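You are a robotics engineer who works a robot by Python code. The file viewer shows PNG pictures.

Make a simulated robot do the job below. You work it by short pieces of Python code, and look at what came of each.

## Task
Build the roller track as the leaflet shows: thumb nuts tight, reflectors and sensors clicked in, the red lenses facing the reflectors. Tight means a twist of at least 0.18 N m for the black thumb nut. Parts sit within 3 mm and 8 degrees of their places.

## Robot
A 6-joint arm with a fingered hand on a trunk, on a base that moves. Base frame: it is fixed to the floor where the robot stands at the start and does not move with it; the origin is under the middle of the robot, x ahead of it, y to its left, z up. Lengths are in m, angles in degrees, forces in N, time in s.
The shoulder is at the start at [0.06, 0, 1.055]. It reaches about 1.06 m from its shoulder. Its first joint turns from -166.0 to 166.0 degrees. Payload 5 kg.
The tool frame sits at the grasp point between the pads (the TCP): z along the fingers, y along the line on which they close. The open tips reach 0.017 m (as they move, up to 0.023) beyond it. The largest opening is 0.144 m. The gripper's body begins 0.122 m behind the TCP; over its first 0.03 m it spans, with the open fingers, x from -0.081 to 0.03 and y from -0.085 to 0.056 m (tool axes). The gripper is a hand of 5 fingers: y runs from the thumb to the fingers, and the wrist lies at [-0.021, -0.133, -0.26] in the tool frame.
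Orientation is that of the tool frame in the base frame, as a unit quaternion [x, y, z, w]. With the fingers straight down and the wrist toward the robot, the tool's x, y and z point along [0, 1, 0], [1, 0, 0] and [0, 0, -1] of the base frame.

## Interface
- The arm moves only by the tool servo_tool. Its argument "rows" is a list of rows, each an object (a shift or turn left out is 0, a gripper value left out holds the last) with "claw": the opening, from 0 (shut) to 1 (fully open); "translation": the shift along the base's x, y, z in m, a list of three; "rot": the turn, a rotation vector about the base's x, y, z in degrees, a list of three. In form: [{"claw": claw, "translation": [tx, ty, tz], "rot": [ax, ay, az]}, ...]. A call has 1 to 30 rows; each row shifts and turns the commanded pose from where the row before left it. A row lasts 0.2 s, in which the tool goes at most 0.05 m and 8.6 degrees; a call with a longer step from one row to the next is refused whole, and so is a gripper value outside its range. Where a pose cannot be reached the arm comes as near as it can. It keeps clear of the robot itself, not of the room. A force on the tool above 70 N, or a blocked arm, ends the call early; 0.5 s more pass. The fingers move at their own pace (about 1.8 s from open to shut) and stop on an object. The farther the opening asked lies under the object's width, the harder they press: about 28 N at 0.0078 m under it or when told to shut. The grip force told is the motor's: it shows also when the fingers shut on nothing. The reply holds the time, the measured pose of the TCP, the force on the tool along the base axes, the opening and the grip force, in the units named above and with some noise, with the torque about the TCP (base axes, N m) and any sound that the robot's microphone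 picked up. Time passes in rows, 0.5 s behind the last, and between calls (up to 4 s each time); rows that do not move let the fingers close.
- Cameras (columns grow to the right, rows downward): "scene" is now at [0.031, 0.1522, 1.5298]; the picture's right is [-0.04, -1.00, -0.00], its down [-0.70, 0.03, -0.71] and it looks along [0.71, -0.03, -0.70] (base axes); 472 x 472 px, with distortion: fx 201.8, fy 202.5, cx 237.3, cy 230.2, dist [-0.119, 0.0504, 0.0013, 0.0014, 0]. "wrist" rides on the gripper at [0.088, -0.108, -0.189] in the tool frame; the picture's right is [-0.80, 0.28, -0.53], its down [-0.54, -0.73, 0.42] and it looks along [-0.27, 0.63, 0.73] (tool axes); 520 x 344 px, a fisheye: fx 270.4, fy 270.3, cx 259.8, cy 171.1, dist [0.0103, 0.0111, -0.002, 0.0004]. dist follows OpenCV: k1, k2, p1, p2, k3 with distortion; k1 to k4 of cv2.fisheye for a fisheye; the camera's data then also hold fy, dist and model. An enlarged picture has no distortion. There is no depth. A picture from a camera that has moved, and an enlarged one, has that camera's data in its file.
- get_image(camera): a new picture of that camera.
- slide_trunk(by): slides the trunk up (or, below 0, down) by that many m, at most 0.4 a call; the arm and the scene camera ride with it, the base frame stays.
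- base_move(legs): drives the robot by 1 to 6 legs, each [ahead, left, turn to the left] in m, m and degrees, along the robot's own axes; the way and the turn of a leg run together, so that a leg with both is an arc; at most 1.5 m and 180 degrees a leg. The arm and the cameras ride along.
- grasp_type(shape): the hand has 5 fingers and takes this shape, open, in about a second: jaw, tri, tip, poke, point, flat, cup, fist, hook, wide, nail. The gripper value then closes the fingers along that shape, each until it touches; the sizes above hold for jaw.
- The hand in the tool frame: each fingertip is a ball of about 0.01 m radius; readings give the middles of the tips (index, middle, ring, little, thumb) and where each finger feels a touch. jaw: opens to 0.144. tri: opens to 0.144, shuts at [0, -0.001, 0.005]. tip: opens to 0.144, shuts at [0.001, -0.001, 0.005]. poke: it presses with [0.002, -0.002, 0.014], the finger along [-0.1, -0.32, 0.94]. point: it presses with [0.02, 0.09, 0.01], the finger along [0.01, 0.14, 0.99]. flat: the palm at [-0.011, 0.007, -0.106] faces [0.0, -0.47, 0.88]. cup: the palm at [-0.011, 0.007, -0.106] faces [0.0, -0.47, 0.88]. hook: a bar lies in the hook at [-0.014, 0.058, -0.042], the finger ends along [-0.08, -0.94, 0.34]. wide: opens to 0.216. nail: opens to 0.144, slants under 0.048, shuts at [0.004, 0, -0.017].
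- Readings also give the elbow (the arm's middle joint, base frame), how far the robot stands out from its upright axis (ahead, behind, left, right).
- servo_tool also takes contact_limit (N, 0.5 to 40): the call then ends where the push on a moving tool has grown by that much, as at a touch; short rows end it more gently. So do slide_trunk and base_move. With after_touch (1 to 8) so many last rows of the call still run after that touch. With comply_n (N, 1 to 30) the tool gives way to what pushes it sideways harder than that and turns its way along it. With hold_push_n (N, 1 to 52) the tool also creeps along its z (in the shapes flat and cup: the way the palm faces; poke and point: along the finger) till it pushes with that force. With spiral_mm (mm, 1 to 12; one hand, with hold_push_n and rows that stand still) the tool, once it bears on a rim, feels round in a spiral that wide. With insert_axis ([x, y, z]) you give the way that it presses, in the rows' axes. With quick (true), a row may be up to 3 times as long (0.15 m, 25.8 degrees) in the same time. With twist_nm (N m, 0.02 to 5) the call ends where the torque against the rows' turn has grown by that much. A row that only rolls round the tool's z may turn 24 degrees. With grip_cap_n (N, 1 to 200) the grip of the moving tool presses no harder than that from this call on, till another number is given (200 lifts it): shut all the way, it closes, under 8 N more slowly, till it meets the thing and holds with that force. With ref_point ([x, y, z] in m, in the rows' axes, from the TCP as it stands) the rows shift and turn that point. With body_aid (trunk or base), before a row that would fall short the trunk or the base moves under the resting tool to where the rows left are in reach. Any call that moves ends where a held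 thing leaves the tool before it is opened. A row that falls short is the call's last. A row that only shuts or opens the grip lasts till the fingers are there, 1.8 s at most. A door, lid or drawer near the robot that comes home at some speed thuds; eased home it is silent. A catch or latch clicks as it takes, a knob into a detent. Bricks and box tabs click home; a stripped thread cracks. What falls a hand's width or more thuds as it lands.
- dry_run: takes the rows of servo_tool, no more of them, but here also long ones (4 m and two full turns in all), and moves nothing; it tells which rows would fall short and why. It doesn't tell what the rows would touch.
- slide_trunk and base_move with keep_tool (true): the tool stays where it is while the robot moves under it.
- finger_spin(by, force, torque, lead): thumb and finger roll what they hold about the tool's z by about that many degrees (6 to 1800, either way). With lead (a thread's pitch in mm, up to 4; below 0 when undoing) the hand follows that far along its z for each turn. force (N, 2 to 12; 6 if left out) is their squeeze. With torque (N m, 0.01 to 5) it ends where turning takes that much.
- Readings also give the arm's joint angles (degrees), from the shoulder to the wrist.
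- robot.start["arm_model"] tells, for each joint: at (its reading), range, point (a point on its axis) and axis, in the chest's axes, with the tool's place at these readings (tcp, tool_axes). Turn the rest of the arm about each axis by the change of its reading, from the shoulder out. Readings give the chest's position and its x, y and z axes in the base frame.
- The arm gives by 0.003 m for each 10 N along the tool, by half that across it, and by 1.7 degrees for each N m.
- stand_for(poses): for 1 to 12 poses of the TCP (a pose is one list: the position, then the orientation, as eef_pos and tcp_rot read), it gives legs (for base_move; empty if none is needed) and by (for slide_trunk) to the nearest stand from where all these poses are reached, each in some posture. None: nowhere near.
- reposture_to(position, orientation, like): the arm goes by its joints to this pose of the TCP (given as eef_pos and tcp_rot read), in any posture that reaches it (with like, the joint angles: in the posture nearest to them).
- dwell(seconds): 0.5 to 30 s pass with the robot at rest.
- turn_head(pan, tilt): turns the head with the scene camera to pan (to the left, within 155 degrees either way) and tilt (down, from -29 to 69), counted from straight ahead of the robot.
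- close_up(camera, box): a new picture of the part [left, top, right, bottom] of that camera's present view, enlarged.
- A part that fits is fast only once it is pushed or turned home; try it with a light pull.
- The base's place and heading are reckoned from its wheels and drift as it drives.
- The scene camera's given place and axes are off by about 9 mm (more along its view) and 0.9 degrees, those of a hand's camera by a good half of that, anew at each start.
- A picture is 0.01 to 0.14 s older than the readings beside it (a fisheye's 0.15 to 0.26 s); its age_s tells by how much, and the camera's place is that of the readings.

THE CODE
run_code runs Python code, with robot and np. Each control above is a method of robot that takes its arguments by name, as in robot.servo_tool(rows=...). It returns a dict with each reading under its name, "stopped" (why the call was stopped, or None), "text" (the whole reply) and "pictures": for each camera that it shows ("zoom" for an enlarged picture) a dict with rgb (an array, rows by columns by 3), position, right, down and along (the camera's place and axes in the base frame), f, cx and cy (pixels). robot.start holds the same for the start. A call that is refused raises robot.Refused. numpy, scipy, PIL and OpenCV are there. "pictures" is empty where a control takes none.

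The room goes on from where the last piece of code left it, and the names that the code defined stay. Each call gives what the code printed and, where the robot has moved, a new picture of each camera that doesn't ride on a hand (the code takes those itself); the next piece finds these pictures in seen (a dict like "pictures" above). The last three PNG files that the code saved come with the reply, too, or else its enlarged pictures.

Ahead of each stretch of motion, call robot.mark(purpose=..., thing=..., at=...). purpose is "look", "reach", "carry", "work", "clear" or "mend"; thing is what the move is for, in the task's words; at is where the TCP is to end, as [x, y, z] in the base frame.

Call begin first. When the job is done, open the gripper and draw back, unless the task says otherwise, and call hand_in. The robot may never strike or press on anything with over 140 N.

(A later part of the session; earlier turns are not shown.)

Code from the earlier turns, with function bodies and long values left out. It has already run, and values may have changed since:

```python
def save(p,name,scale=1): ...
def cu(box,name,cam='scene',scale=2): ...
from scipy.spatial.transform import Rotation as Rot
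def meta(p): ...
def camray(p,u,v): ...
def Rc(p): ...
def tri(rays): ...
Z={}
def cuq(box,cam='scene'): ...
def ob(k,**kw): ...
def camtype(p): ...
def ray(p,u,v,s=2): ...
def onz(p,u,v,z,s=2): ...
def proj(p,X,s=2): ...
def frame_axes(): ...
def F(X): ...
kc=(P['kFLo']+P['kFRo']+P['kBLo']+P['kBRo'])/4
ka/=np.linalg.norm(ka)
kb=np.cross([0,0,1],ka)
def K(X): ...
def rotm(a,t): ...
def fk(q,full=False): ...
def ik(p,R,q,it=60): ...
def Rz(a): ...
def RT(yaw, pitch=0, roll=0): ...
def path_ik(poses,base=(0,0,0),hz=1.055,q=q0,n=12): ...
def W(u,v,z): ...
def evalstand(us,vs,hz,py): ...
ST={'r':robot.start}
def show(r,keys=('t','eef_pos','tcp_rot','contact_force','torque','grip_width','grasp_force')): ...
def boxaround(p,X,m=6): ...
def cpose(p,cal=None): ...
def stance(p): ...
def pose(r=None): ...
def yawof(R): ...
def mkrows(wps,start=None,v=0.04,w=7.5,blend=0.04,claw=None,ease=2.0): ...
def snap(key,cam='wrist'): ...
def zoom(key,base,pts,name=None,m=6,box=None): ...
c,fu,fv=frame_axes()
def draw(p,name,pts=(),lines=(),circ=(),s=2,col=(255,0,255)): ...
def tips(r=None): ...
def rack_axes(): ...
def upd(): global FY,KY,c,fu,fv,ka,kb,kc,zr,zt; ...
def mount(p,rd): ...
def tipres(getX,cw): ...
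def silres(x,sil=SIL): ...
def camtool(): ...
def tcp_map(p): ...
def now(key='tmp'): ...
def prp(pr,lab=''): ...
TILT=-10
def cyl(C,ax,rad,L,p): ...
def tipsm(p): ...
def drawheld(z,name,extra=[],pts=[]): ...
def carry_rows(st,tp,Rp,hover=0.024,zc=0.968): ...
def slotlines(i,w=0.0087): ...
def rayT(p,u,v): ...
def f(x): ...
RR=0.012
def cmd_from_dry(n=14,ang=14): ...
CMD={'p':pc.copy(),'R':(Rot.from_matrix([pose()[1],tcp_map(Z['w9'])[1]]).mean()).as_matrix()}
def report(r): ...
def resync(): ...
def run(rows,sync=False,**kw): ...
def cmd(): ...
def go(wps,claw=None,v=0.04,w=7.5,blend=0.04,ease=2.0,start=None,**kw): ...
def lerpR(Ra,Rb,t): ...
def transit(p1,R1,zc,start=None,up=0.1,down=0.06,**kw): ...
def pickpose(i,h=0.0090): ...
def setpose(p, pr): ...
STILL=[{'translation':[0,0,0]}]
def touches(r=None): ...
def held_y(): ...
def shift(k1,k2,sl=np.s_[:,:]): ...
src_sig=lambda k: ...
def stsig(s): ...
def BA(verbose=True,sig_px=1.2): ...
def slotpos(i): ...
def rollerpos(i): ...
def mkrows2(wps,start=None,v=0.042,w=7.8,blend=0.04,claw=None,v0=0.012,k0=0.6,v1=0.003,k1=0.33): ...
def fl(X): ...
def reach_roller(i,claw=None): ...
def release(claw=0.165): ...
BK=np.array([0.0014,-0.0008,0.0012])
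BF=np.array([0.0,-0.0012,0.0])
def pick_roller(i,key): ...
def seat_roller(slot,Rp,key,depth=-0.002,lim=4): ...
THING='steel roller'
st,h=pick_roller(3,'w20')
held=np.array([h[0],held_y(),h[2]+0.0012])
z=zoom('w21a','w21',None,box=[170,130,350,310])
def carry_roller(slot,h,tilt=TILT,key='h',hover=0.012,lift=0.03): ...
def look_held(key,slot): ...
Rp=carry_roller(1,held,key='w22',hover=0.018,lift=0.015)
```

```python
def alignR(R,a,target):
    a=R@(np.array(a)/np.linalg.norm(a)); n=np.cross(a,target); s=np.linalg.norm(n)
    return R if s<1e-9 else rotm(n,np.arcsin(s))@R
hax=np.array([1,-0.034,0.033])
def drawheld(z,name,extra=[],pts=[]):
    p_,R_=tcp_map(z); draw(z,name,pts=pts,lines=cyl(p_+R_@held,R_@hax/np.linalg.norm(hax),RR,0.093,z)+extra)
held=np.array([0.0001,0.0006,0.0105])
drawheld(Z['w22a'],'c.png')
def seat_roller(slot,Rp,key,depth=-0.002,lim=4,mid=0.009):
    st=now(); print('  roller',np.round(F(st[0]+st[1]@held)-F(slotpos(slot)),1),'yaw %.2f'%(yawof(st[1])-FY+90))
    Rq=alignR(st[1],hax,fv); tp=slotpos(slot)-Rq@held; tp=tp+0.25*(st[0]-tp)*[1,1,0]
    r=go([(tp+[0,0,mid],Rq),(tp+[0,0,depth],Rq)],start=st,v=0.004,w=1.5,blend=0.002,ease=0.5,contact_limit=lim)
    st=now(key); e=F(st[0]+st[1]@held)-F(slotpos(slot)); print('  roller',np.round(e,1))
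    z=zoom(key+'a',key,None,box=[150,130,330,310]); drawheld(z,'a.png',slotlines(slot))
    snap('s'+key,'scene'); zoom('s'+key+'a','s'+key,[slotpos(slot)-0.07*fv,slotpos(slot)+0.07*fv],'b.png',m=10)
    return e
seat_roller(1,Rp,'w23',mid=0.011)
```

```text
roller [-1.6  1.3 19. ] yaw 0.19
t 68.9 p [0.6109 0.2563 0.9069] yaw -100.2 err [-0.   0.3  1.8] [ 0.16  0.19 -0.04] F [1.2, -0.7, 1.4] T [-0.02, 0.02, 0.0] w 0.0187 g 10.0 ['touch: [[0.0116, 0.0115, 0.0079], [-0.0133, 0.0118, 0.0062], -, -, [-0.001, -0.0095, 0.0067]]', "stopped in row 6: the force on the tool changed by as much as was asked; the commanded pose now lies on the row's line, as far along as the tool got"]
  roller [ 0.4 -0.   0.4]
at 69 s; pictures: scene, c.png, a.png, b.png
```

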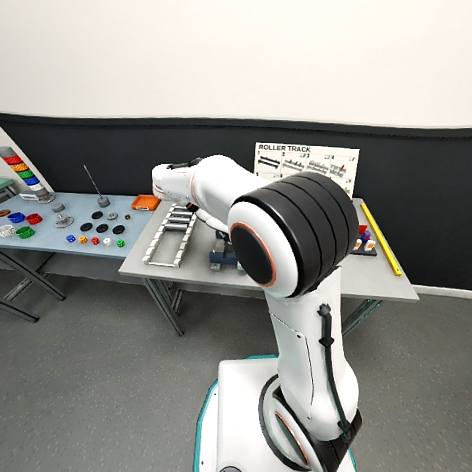

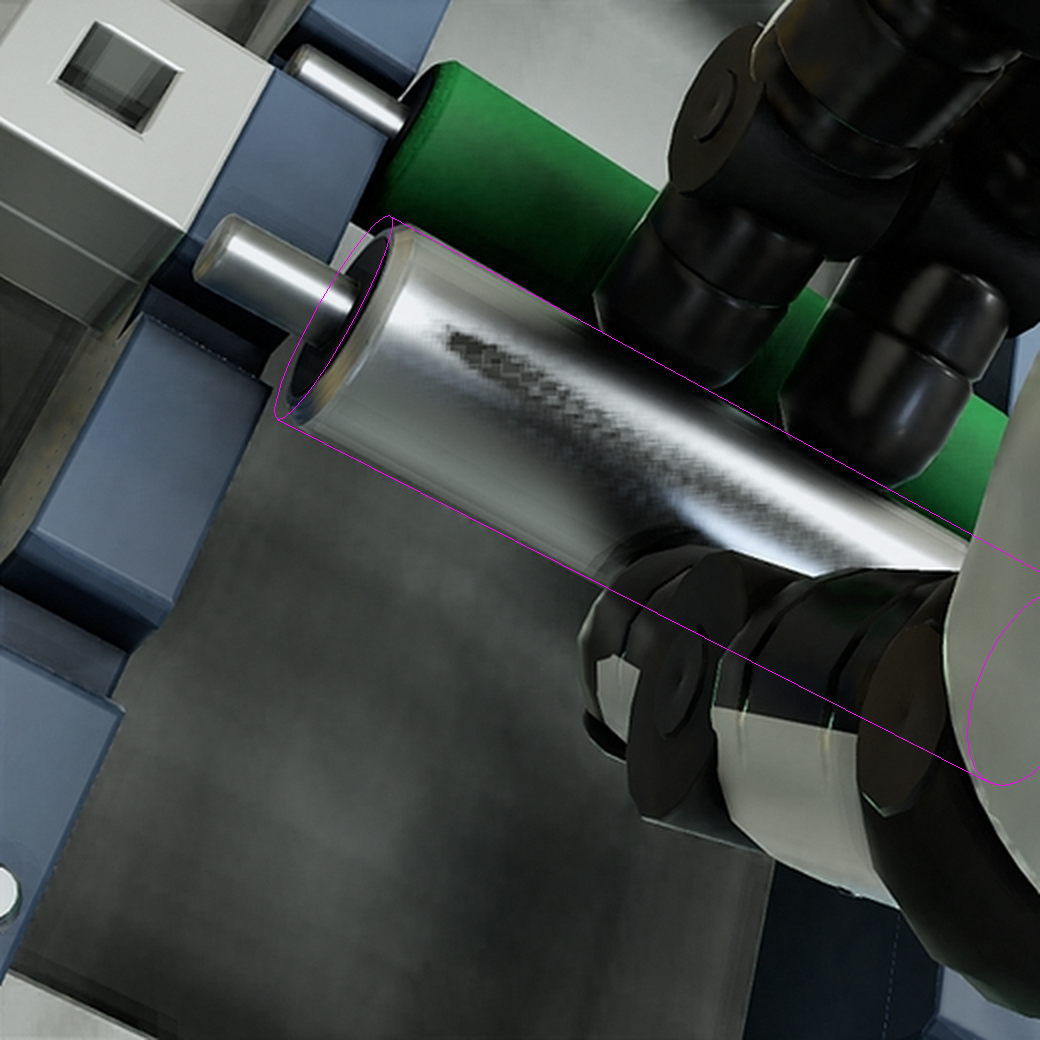

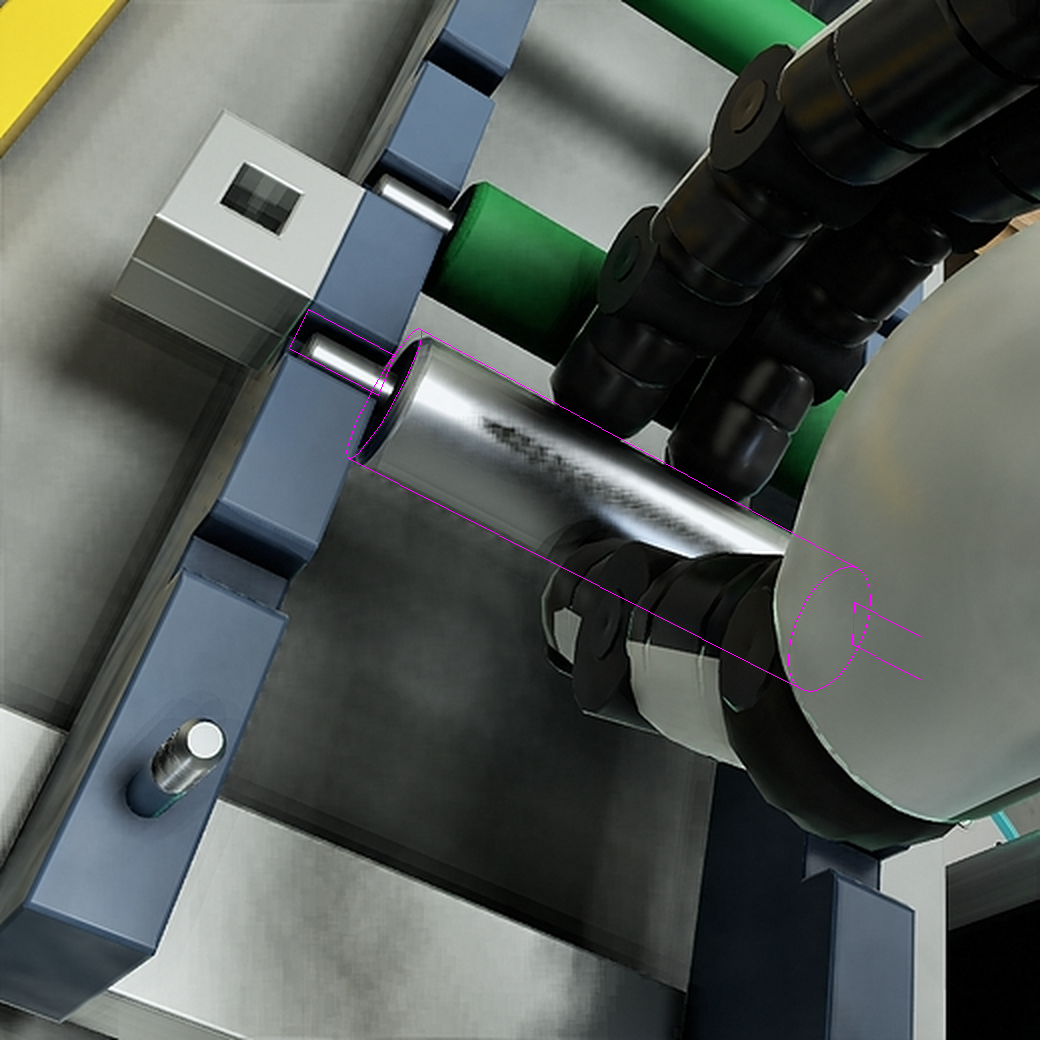

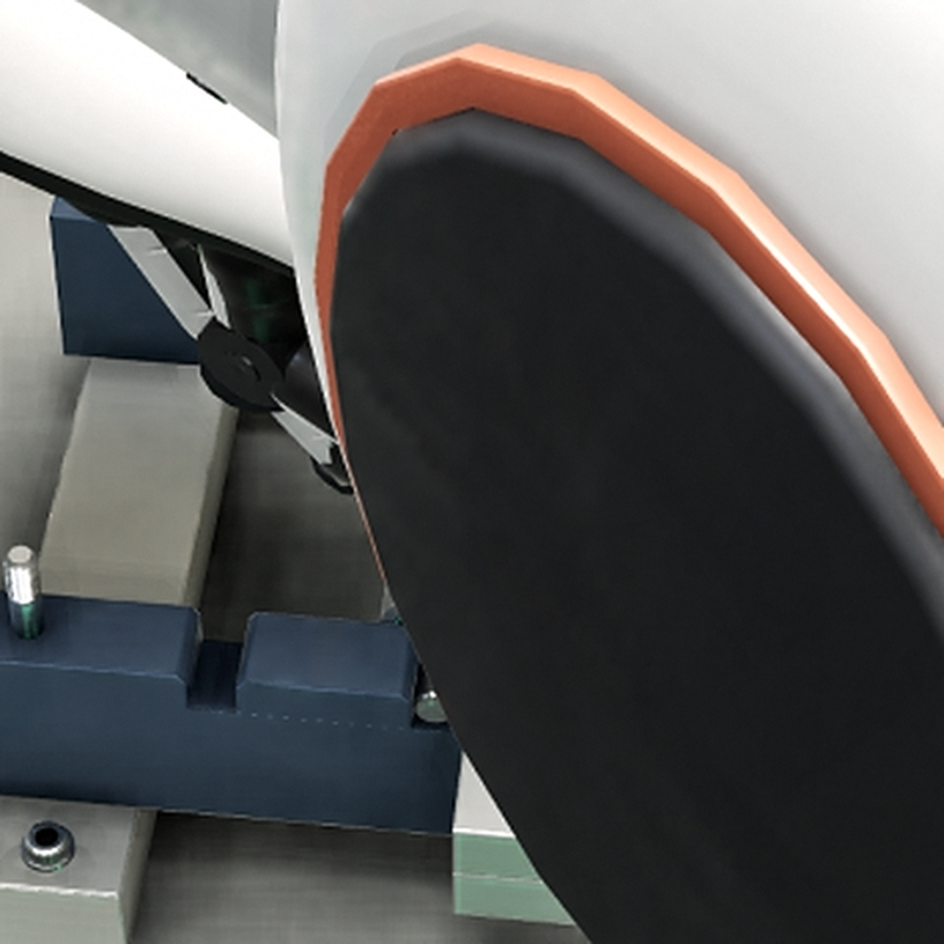

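```python
release(); reach_roller(4); st,h=pick_roller(4,'w24')
held=np.array([h[0],held_y(),h[2]+0.0015]); hax=np.array([1.,0,0])
assert ST['r']['grasp_force']>8 and 0.015<ST['r']['grip_width']<0.022 and all(touches()[i] for i in(0,1,4))
z=zoom('w24a','w24',None,box=[175,165,295,285]); drawheld(z,'c.png')
Rp=carry_roller(0,held,key='w25',hover=0.015); look_held('w25',0)
```

```text
t 70.3 p [0.6107 0.2566 0.907 ] yaw -100.1 err [-0.2  0.6  1.9] [0.15 0.2  0.07] F [-0.1, 1.2, 1.4] T [-0.03, 0.0, -0.02] w 0.0229 g 0.2 ['mean force: [0.07, 0.29, 1.09]', 'touch: [-, [-0.0117, 0.0332, 0.0097], -, -, -]']
t 75.3 p [0.7379 0.499  0.8839] yaw -7.6 err [0.3 0.3 0.5] [-0.2   0.34  0.32] F [-0.1, 0.3, -0.4] T [-0.02, -0.03, 0.0] w 0.0243 g 0.1 []
  cam-cmd [ 0.2 -0.2 -1. ] rel [-1.2  0.5  7.8] 20
t 76.2 p [0.7384 0.4992 0.8746] yaw -7.6 err [ 0.   0.9 -0. ] [-0.2   0.34  0.32] F [-0.2, 1.0, 0.3] T [-0.03, -0.03, 0.02] w 0.0243 g 0.0 ['touch: [-, [-0.0118, 0.0281, 0.0074], -, -, -]']
  tips [array([18.8, 14.3,  7.6]), array([ 19.4, -11.8,   8.7]), array([-25.1,   1. ,   2.4])] tcp err [-0.8  1.8 -0.3]
t 77.5 p [0.7377 0.4981 0.8747] yaw -7.6 err [-0.7 -0.2  0.1] [-0.13  0.25  0.33] F [0.0, 1.4, 0.6] T [0.0, 0.01, 0.03] w 0.0177 g 9.6 ['mean force: [0.8, 0.18, 1.16]', 'touch: [[0.0125, 0.0105, 0.008], [-0.012, 0.0108, 0.0074], -, -, [-0.0003, -0.0113, 0.0072]]']
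  in tool [-0.0012  0.0012  0.0113] [ 1.      0.0049 -0.0008] y by touch -0.00032499999999999977
t 78.7 p [0.7375 0.496  0.8947] yaw -8.0 err [ 0.1 -0.2 -0.4] [-0.17  0.18  7.32] F [-0.3, 0.6, -0.2] T [0.01, 0.01, 0.01] w 0.0052 g 0.1 ['stopped in row 4: the held thing left the tool; the commanded pose is now the measured one']
numpy/_core/fromnumeric.py:3860: RuntimeWarning: Mean of empty slice.
  return _methods._mean(a, axis=axis, dtype=dtype,
numpy/_core/_methods.py:144: RuntimeWarning: invalid value encountered in scalar divide
  ret = ret.dtype.type(ret / rcount)
Traceback (most recent call last):
  File "code52", line 6, in <module>
    Rp=carry_roller(0,held,key='w25',hover=0.015); look_held('w25',0)
  File "code50", line 9, in carry_roller
    st=now(key); print('  cam-cmd',np.round((st[0]-CMD['p'])*1000,1),'held y',held_y(),len(rows))
                                                                              ~~~~~~^^
  File "code41", line 6, in held_y
    T=touches(); f=[t[1] for t in T[:2] if t]; return (np.mean(f)+T[4][1])/2
                                                                  ~~~~^^^
TypeError: 'NoneType' object is not subscriptable
at 79 s; pictures: scene, c.png
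```

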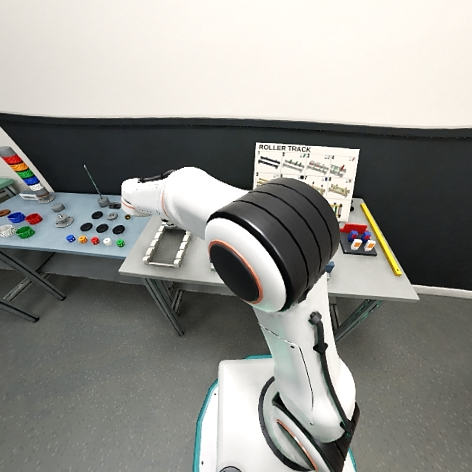

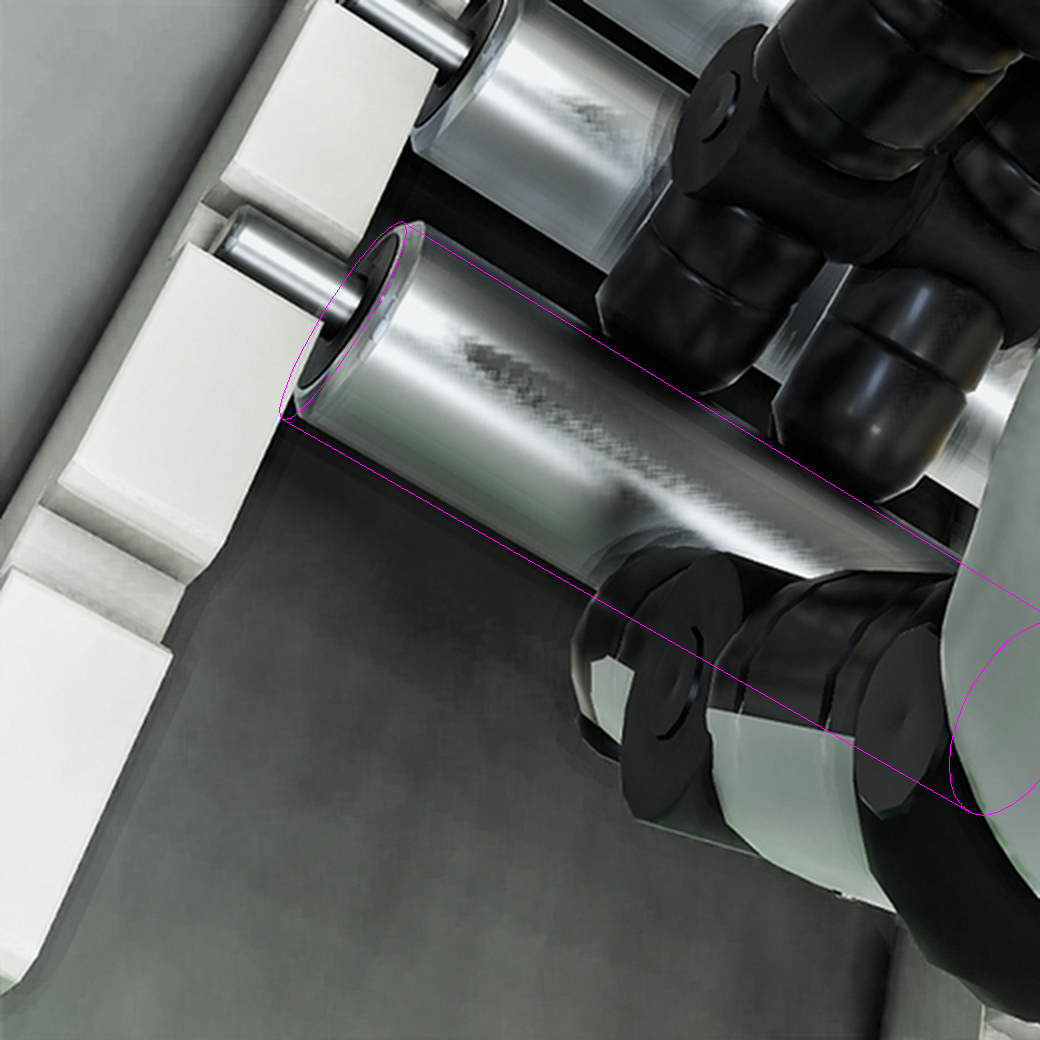

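```python
print(ST['r']['text'])
st=now('w25'); prp(st)
z=zoom('w25a','w25',None,box=[160,130,340,310]); draw(z,'a.png',lines=cyl(rollerpos(4),kb,RR,0.093,z)+cyl(rollerpos(5),kb,RR,0.093,z))
snap('s25','scene'); zoom('s25a','s25',['kFLo','kFRob','kBLo','kBRo'],'b.png',m=4)
```

```text
t: 78.7
eef_pos: [0.7375, 0.496, 0.8947]
tcp_rot: [0.752, 0.653, 0.055, 0.066]
contact_force: [-0.3, 0.6, -0.2]
torque: [0.01, 0.01, 0.01]
grip_width: 0.0052
grasp_force: 0.1
shape: tri
fingertips: [[0.0123, 0.0123, 0.0061], [-0.0131, 0.0106, 0.005], [-0.035, -0.0099, -0.0794], [-0.0516, -0.012, -0.0874], [0.0002, -0.014, 0.0035]]
joint angles: [-42.6, 18.4, 0.0, 96.5, -67.0, 52.7, 69.1]
elbow: [0.2743, 0.236, 1.2688]
joints allow a turn about the tool's z of: [90.0, -30.0]
trunk travel left (down, up): [-0.354, 0.236]
robot x, y, heading: [0.1077, 0.1348, 0.1]
stands out: [0.693, 0.319, 0.489, 0.319]
chest position: [0.105, 0.1356, 0.9451]
chest axes: [[1.0, 0.0034, -0.0009], [-0.0034, 1.0, -0.0014], [0.0009, 0.0014, 1.0]]
head pan, tilt: [-2.1, 44.7]
stopped in row 4: the held thing left the tool; the commanded pose is now the measured one
 [0.7381 0.4975 0.8961] yaw -8.12 zax [ 0.1689 -0.0274 -0.9852]
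at 79 s; pictures: a.png, b.png
```

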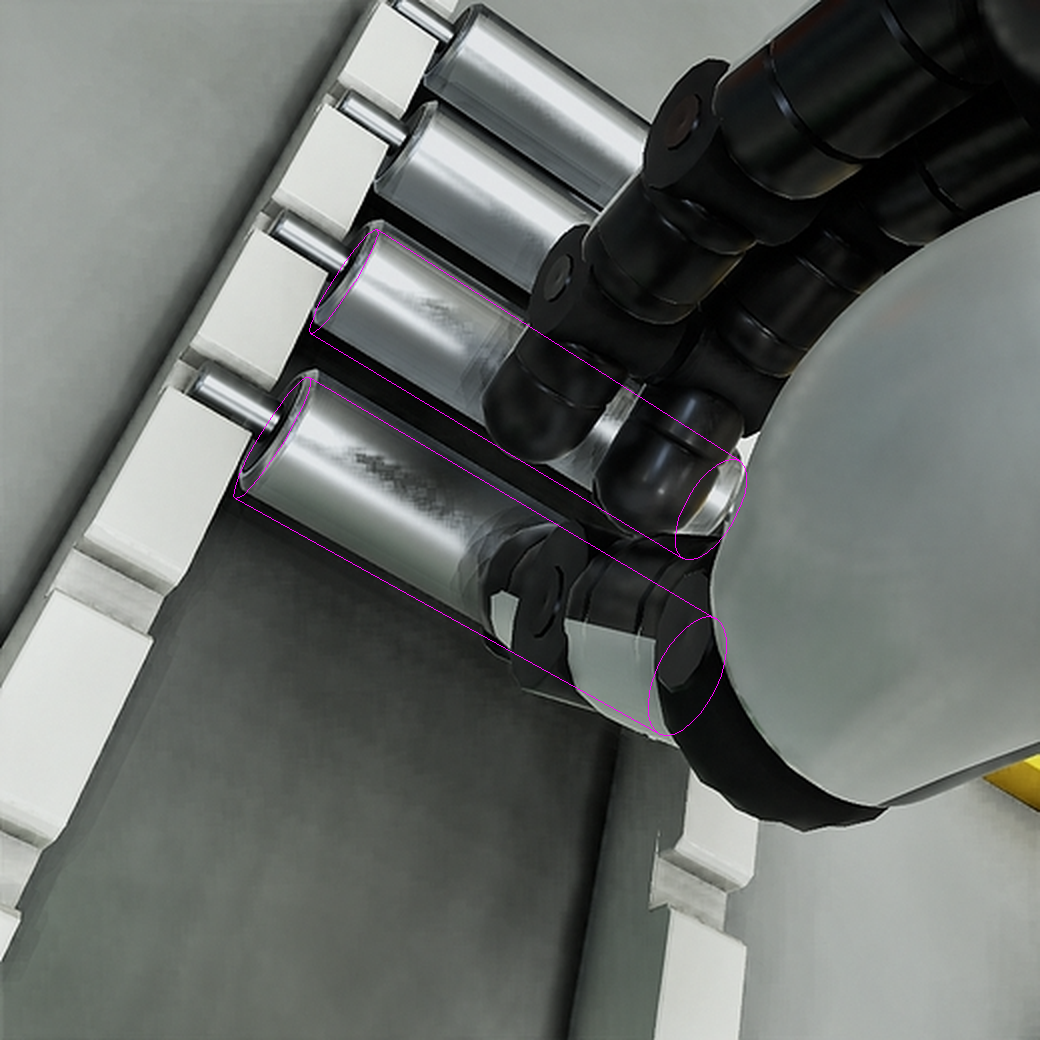

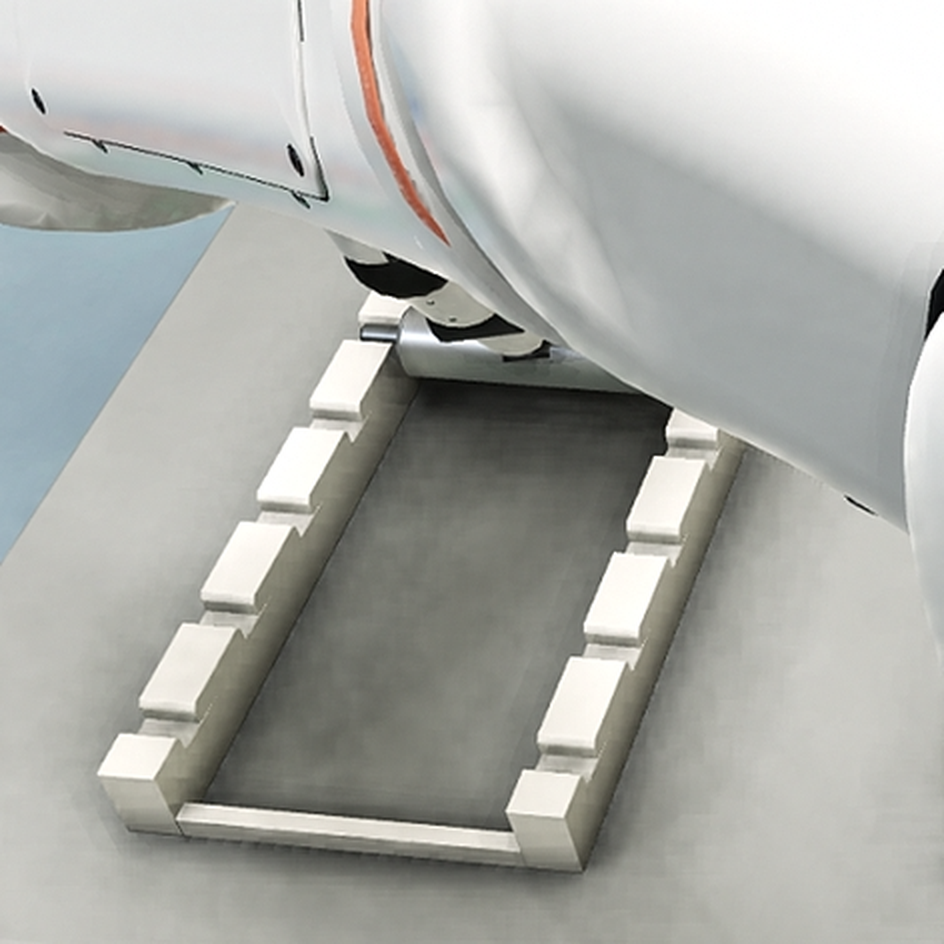

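```python
CMD['R']=Rot.from_matrix([pose()[1],st[1]]).mean().as_matrix()
TILT=-20
def rollerpos(i): return kc+ka*0.04005*(i-3.5)+np.array([0,0,-0.0025])
def pickpose(i,h=0.0082):
    R=RT(KY,TILT); Ft=rollerpos(i)+ka*0.0200+[0,0,h]
    return Ft-R@np.array([0,0.0238,0.0050]),R
CLAW=0.185
pp,R=pickpose(4); print(pp, [K(pp+R@np.array(t))-K(rollerpos(4)) for t in [(0,0.0238,0.005),(0,-0.0245,0.0038)]])
base=(0.105,0.135,0.1); qn=np.array(ST['r']['joint angles'])
for o in path_ik([(pp,R),(slotpos(0)+[0,0,0.07],RT(FY-90,TILT)),(slotpos(0)+[0,0,0.007],RT(FY-90,TILT)),(pickpose(7)[0]+[0,0,0.07],R),(pickpose(7)[0],R),(slotpos(6)+[0,0,0.02],RT(FY-90,0))],base,0.945,q=qn): print(np.round(o[0]),o[1:])
robot.mark(purpose='mend',thing=THING,at=fl(pp))
rows=mkrows2([(pp+[0,0,0.017]-BK,R),(pp+[0,0,0.012]-BK,R)],claw=CLAW,w=3,blend=0.003)
r=run(rows+STILL); st=now('w26'); print(r['fingertips'],'rel',np.round(K(st[0])-K(pp),1))
print('  tips',[np.round(K(t)-K(rollerpos(4)),1) for t in tipsm(Z['w26'])[[0,1,4]]])
z=zoom('w26a','w26',None,box=[160,130,340,310]); draw(z,'a.png',lines=cyl(rollerpos(4),kb,0.0115,0.093,z)+cyl(rollerpos(5),kb,0.0115,0.093,z))
```

```text
[0.7375 0.4981 0.8687] [array([20. ,  0. ,  8.2]), array([-25.7976,  -0.    ,  -7.1919])]
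[-46.  19.   0. 105. -89.  52.  94.] (np.float64(4.409409033780763e-07), np.float64(8.368485375840577e-07), np.float64(0.08760961305168893))
[ -39.   26.    0.   81. -105.  155.   68.] (np.float64(2.4901128232628654e-06), np.float64(1.0224526724578612e-05), np.float64(0.051601113093004025))
[-39.  29.   0.  86. -92. 141.  84.] (np.float64(1.5454475505190445e-07), np.float64(8.763747140135259e-07), np.float64(0.054010150618589874))
[-37.  27.   0.  83. -75.  48.  71.] (np.float64(4.980326277320944e-07), np.float64(1.9767298309665563e-05), np.float64(0.0782251343806502))
[-37.  31.   0.  88. -83.  45.  84.] (np.float64(5.252839422942678e-07), np.float64(5.252839422942678e-07), np.float64(0.07344395114362343))
[ -7.  -2.   0. 115. -65.  97.  87.] (np.float64(1.1569621290290555e-05), np.float64(1.855726771431274e-05), np.float64(0.08348195082118795))
t 81.0 p [0.7361 0.4991 0.8793] yaw -7.9 err [-0.   0.2 -0.2] [0.09 0.24 0.1 ] F [0.8, 0.3, 0.9] T [-0.01, -0.01, -0.02] w 0.0273 g 0.0 []
[[0.0122, 0.0225, 0.0063], [-0.0125, 0.0241, 0.0061], [-0.035, -0.0099, -0.0794], [-0.0516, -0.012, -0.0874], [0.0003, -0.025, 0.0048]] rel [-1.5  1.8 12.1]
  tips [array([17.7, 14. , 18.5]), array([ 19.1, -10.7,  19.3]), array([-27.5,   2.1,   3.8])]
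at 81 s; pictures: scene, a.png
```

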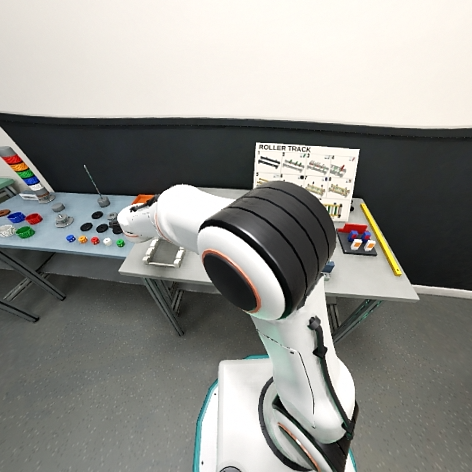

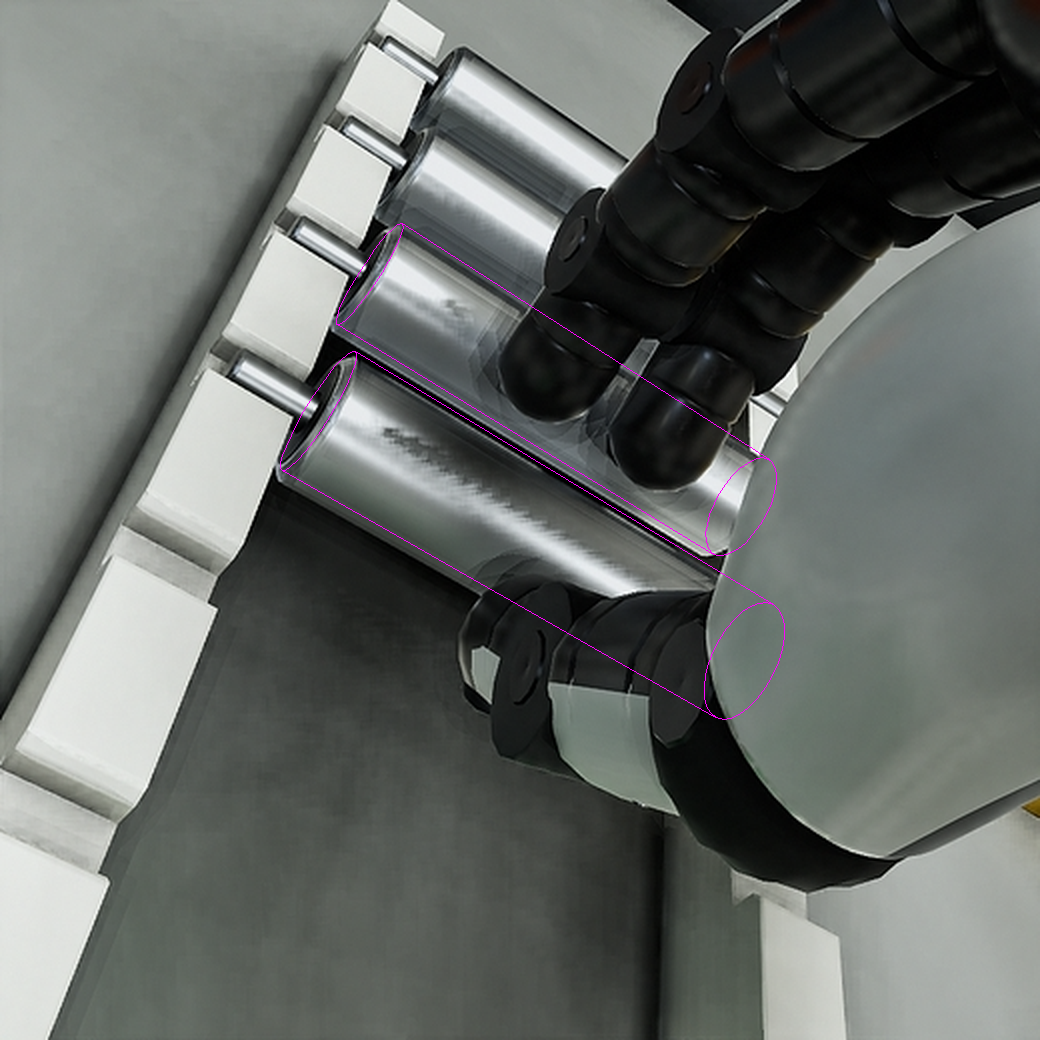

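```python
RR=0.0118
st,h=pick_roller(4,'w27')
held=np.array([h[0],held_y(),h[2]+0.0008]); hax=np.array([1.,0,0])
z=zoom('w27a','w27',None,box=[175,165,295,285]); drawheld(z,'a.png')
robot.mark(purpose='carry',thing=THING,at=fl(slotpos(0)+[0,0,0.007]))
r=go([(CMD['p']+[0,0,0.016],None)],v=0.008,ease=1)
st=now('w28'); z=zoom('w28a','w28',None,box=[175,165,295,285]); drawheld(z,'b.png'); print(held,held_y())
```

```text
t 82.5 p [0.7371 0.4966 0.8664] yaw -8.1 err [ 0.1 -0.9 -0. ] [ 0.03  0.17 -0.07] F [0.3, -1.2, 0.9] T [0.0, -0.01, -0.04] w 0.0279 g 0.1 ['touch: [-, [-0.0116, 0.0264, 0.0087], -, -, -]']
  tips [array([19.7, 11.5,  6.2]), array([ 18.1, -12.6,   6.2]), array([-27.4,  -0.1,  -9.7])] tcp err [-1.5 -0.4 -1.4]
t 83.7 p [0.7373 0.4968 0.8661] yaw -8.1 err [ 0.3 -0.7 -0.3] [ 0.03  0.17 -0.07] F [0.2, -0.7, 1.4] T [0.0, -0.02, 0.03] w 0.023 g 10.3 ['mean force: [0.5, 0.02, 1.33]', 'touch: [[0.0125, 0.0146, 0.0057], [-0.0128, 0.0137, 0.0058], -, -, [-0.0007, -0.0107, 0.0034]]']
  in tool [0.0002 0.004  0.0047] [ 1.     -0.0006  0.0006] y by touch 0.001725
t 84.9 p [0.7356 0.4976 0.8835] yaw -8.1 err [-1.4  0.1  1.1] [ 0.05  0.32 -0.07] F [-0.5, 0.0, -1.0] T [-0.03, -0.02, -0.02] w 0.023 g 10.2 ['touch: [[0.0126, 0.0131, 0.0051], [-0.0122, 0.0122, 0.0056], -, -, [0.0002, -0.0104, 0.0046]]']
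[0.0002 0.0017 0.0055] 0.001125000000000001
at 85 s; pictures: scene, a.png, b.png
```

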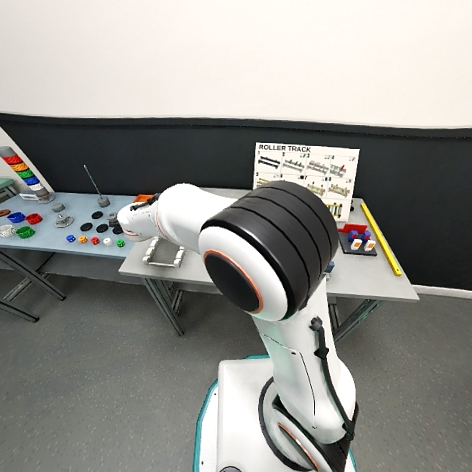

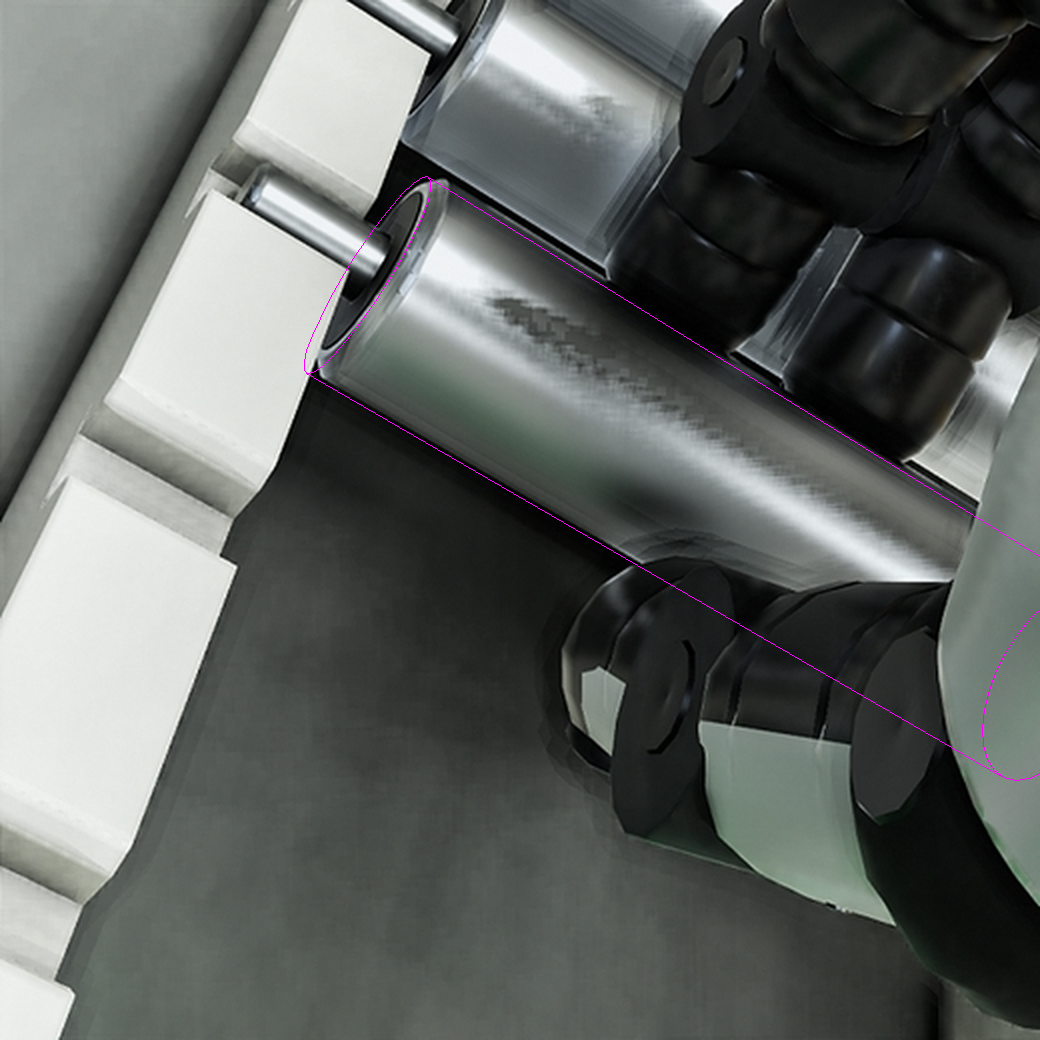

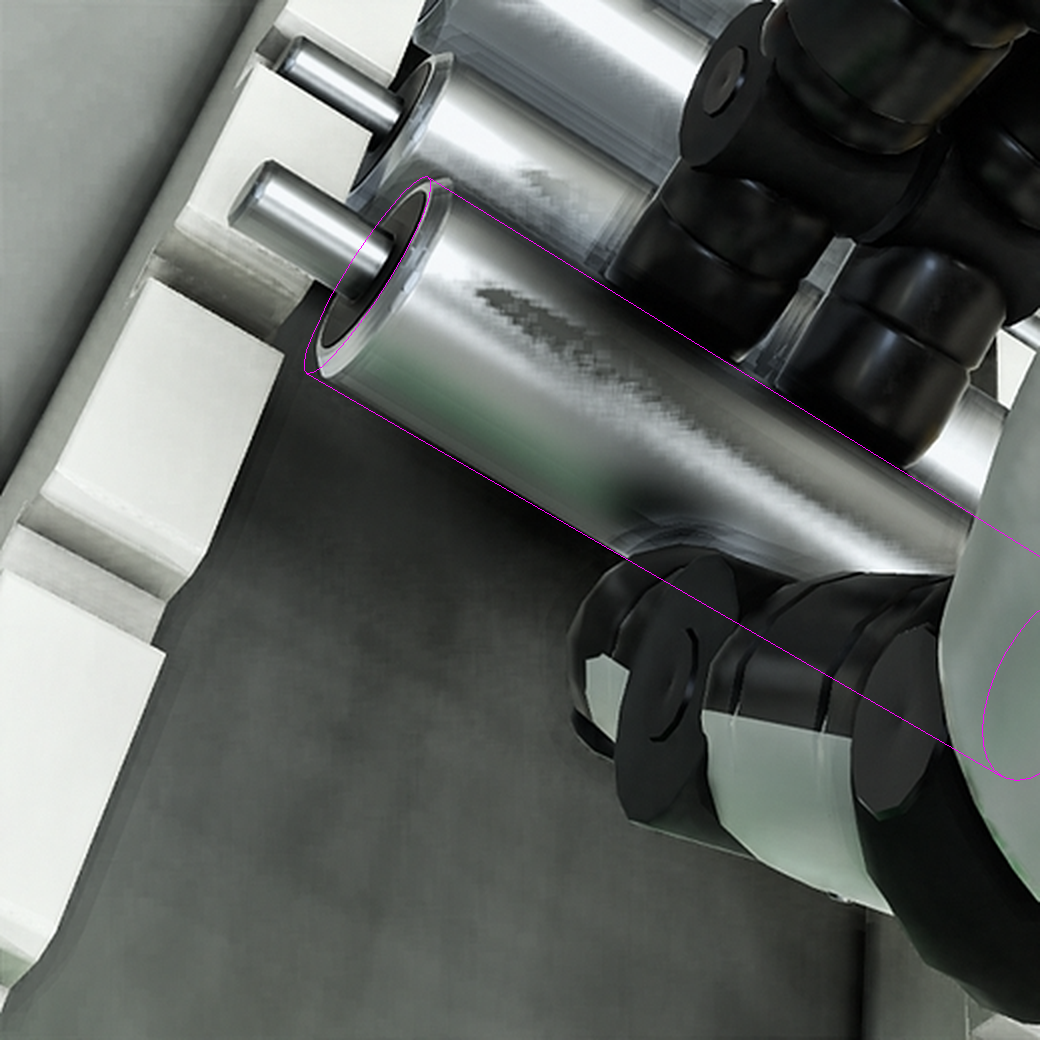

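```python
held=np.array([-0.0004,0.0018,0.0050])
Rp=carry_roller(0,held,tilt=-18,key='w29',hover=0.013,lift=0.015); print(ST['r']['joint angles'])
assert abs(held_y()-held[1])<0.0013 and ST['r']['grasp_force']>8 and ST['r']['grip_width']>0.021
z=zoom('w29a','w29',None,box=[175,165,295,285]); drawheld(z,'c.png',slotlines(0))
seat_roller(0,Rp,'w30')
```

```text
t 89.4 p [0.6178 0.2964 0.9135] yaw -98.1 err [ 0.1 -0.8  0.7] [-0.23  0.01 -0.09] F [-0.6, 0.5, -1.2] T [-0.02, -0.01, -0.01] w 0.0224 g 9.9 ['touch: [[0.0125, 0.0147, 0.005], [-0.0116, 0.0139, 0.0044], -, -, [-0.0009, -0.0102, 0.0036]]']
  cam-cmd [ 0.8 -1.6 -0.2] held y 0.0020499999999999997 21
[-38.6, 27.2, 0.0, 85.5, -91.2, 140.9, 83.4]
  roller [ 0.3  0.8 12.8] yaw -0.07
t 91.5 p [0.6171 0.2963 0.8994] yaw -98.0 err [-0.2 -1.7 -0.1] [-0.25 -0.17  0.02] F [-0.4, -2.5, -1.0] T [-0.05, 0.03, 0.05] w 0.022 g 9.9 ['touch: [[0.0125, 0.0145, 0.0057], [-0.0136, 0.0138, 0.0058], -, -, [0.0005, -0.0094, 0.0049]]', "stopped in row 5: the force on the tool changed by as much as was asked; the commanded pose now lies on the row's line, as far along as the tool got"]
  roller [0.1 0.8 1.4]
at 91 s; pictures: scene, c.png, a.png, b.png
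```

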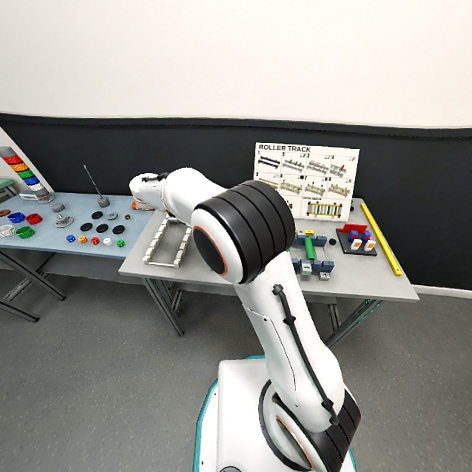

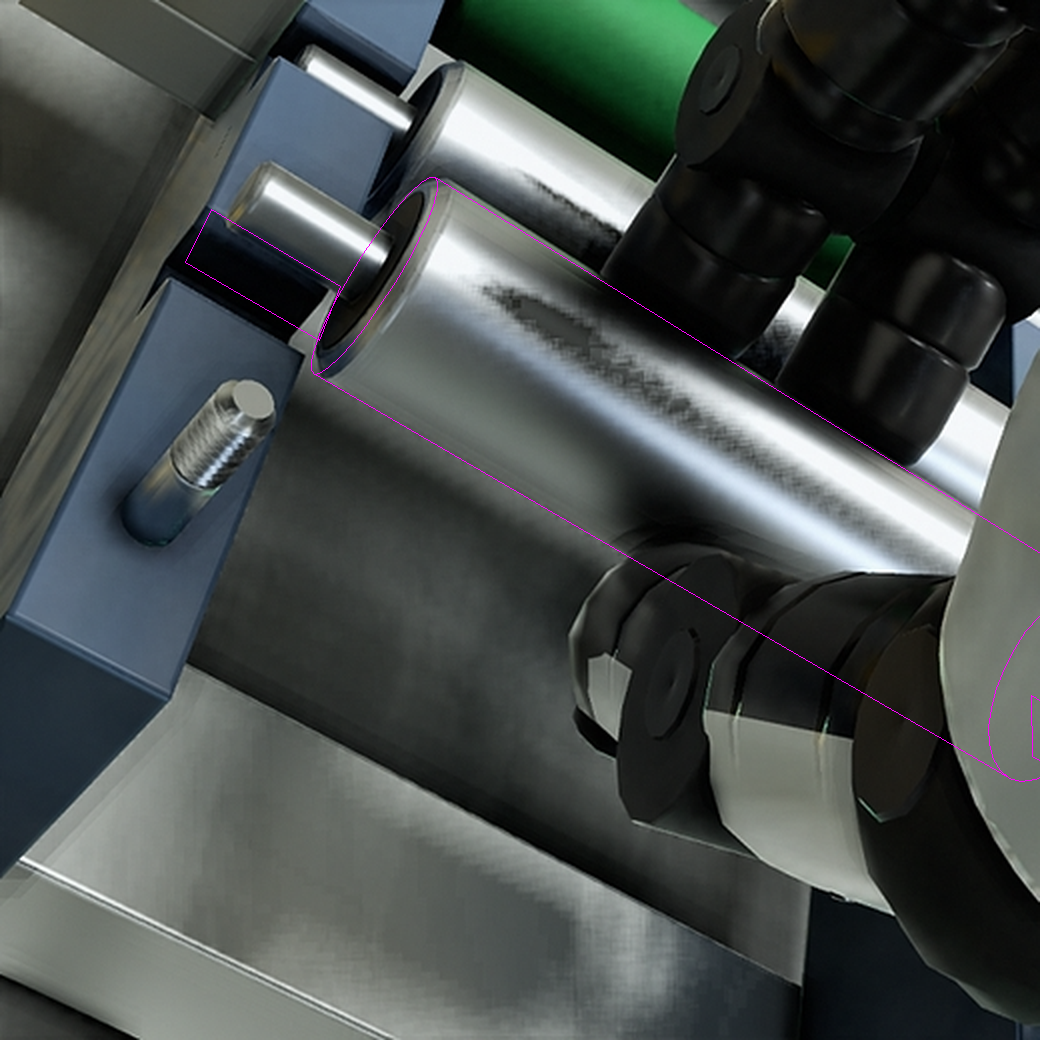

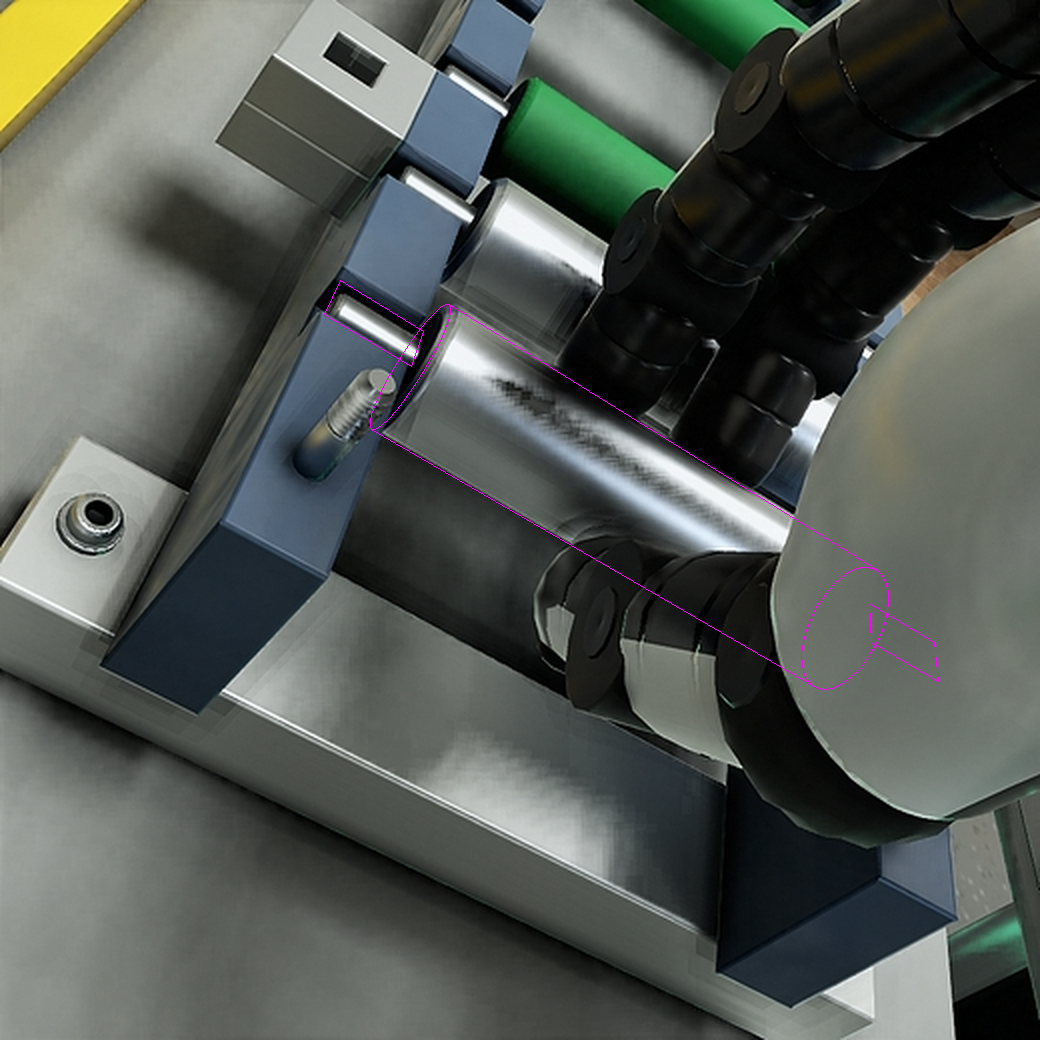

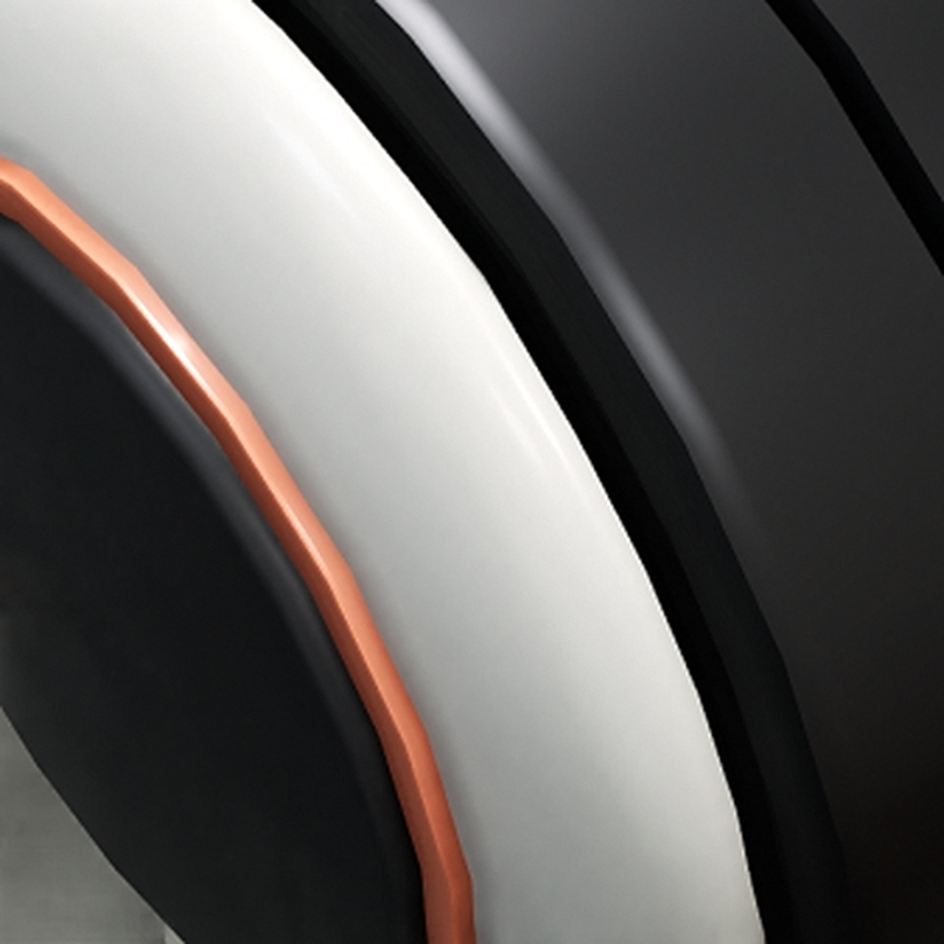

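```python
BK=np.array([0.0002,-0.0002,0.0005])
def pick_roller(i,key,dz=-0.0002):
    pp,R=pickpose(i); st=now(); R=st[1]; pp=pp+0.2*(st[0]-pp)*[1,1,0]+0.0007*ka
    r=go([(pp+[0,0,0.006],R),(pp+[0,0,dz],R)],start=st,v=0.005,blend=0.002,ease=0.3,contact_limit=3)
    st=now(); print('  tips',[np.round(K(t)-K(rollerpos(i)),1) for t in tipsm(Z['tmp'])[[0,1,4]]], 'tcp err',np.round(K(st[0])-K(pickpose(i)[0]),1))
    r=run([{'claw':0.0}],grip_cap_n=10)
    st=now(key); h=st[1].T@(rollerpos(i)-st[0]); print('  in tool',h,st[1].T@kb,'y by touch',held_y())
    return st,h
release(0.19); reach_roller(5); st,h=pick_roller(5,'w31')
held=np.array([h[0]-0.0003,held_y(),h[2]+0.0003])
assert ST['r']['grasp_force']>8 and 0.0205<ST['r']['grip_width']<0.026 and h[2]<0.0085
z=zoom('w31a','w31',None,box=[175,165,295,285]); drawheld(z,'c.png')
Rp=carry_roller(4,held,tilt=-19,key='w32',hover=0.013); look_held('w32',4)
```

```text
t 92.8 p [0.618  0.2982 0.9004] yaw -98.1 err [0.7 0.2 0.9] [-0.25 -0.19 -0.1 ] F [0.0, 0.5, 0.4] T [-0.02, -0.02, -0.03] w 0.0249 g 0.0 ['mean force: [0.02, -1.03, 0.5]', 'touch: [[0.0127, 0.0152, 0.0068], [-0.0127, 0.0285, 0.0091], -, -, -]']
t 97.1 p [0.7769 0.493  0.8793] yaw -7.7 err [-0.1  0.3  1.1] [-0.2  -0.14  0.22] F [0.2, 0.2, 0.5] T [0.0, 0.01, 0.01] w 0.0288 g 0.1 []
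  cam-cmd [0.9 0.4 0.3] rel [0.6 0.7 9.8] 20
t 98.2 p [0.7759 0.4917 0.8679] yaw -7.6 err [-1.3 -0.5 -0.3] [-0.3  -0.23  0.29] F [-0.2, 1.0, 1.8] T [-0.04, -0.04, 0.04] w 0.0273 g 0.1 ['touch: [-, [-0.0155, 0.0261, 0.0098], -, -, -]']
  tips [array([20.9, 11.7,  7. ]), array([ 19.6, -13.4,   6.5]), array([-26.4,  -0.5,  -9.1])] tcp err [ 0.1 -0.7 -1.2]
t 99.6 p [0.7763 0.4915 0.8674] yaw -7.8 err [-0.9 -0.7 -0.8] [-0.12 -0.24  0.15] F [3.0, -0.5, 1.1] T [0.0, -0.07, -0.04] w 0.0201 g 10.0 ['mean force: [1.13, -0.49, 1.02]', 'touch: [[0.0132, 0.0126, 0.0057], [-0.0121, 0.013, 0.0059], -, -, [-0.0004, -0.0108, 0.0036]]']
  in tool [0.0006 0.0012 0.0052] [ 1.      0.0033 -0.002 ] y by touch 0.0009999999999999992
Traceback (most recent call last):
  File "code57", line 12, in <module>
    assert ST['r']['grasp_force']>8 and 0.0205<ST['r']['grip_width']<0.026 and h[2]<0.0085
           ^^^^^^^^^^^^^^^^^^^^^^^^^^^^^^^^^^^^^^^^^^^^^^^^^^^^^^^^^^^^^^^^^^^^^^^^^^^^^^^
AssertionError
at 100 s; pictures: scene
```

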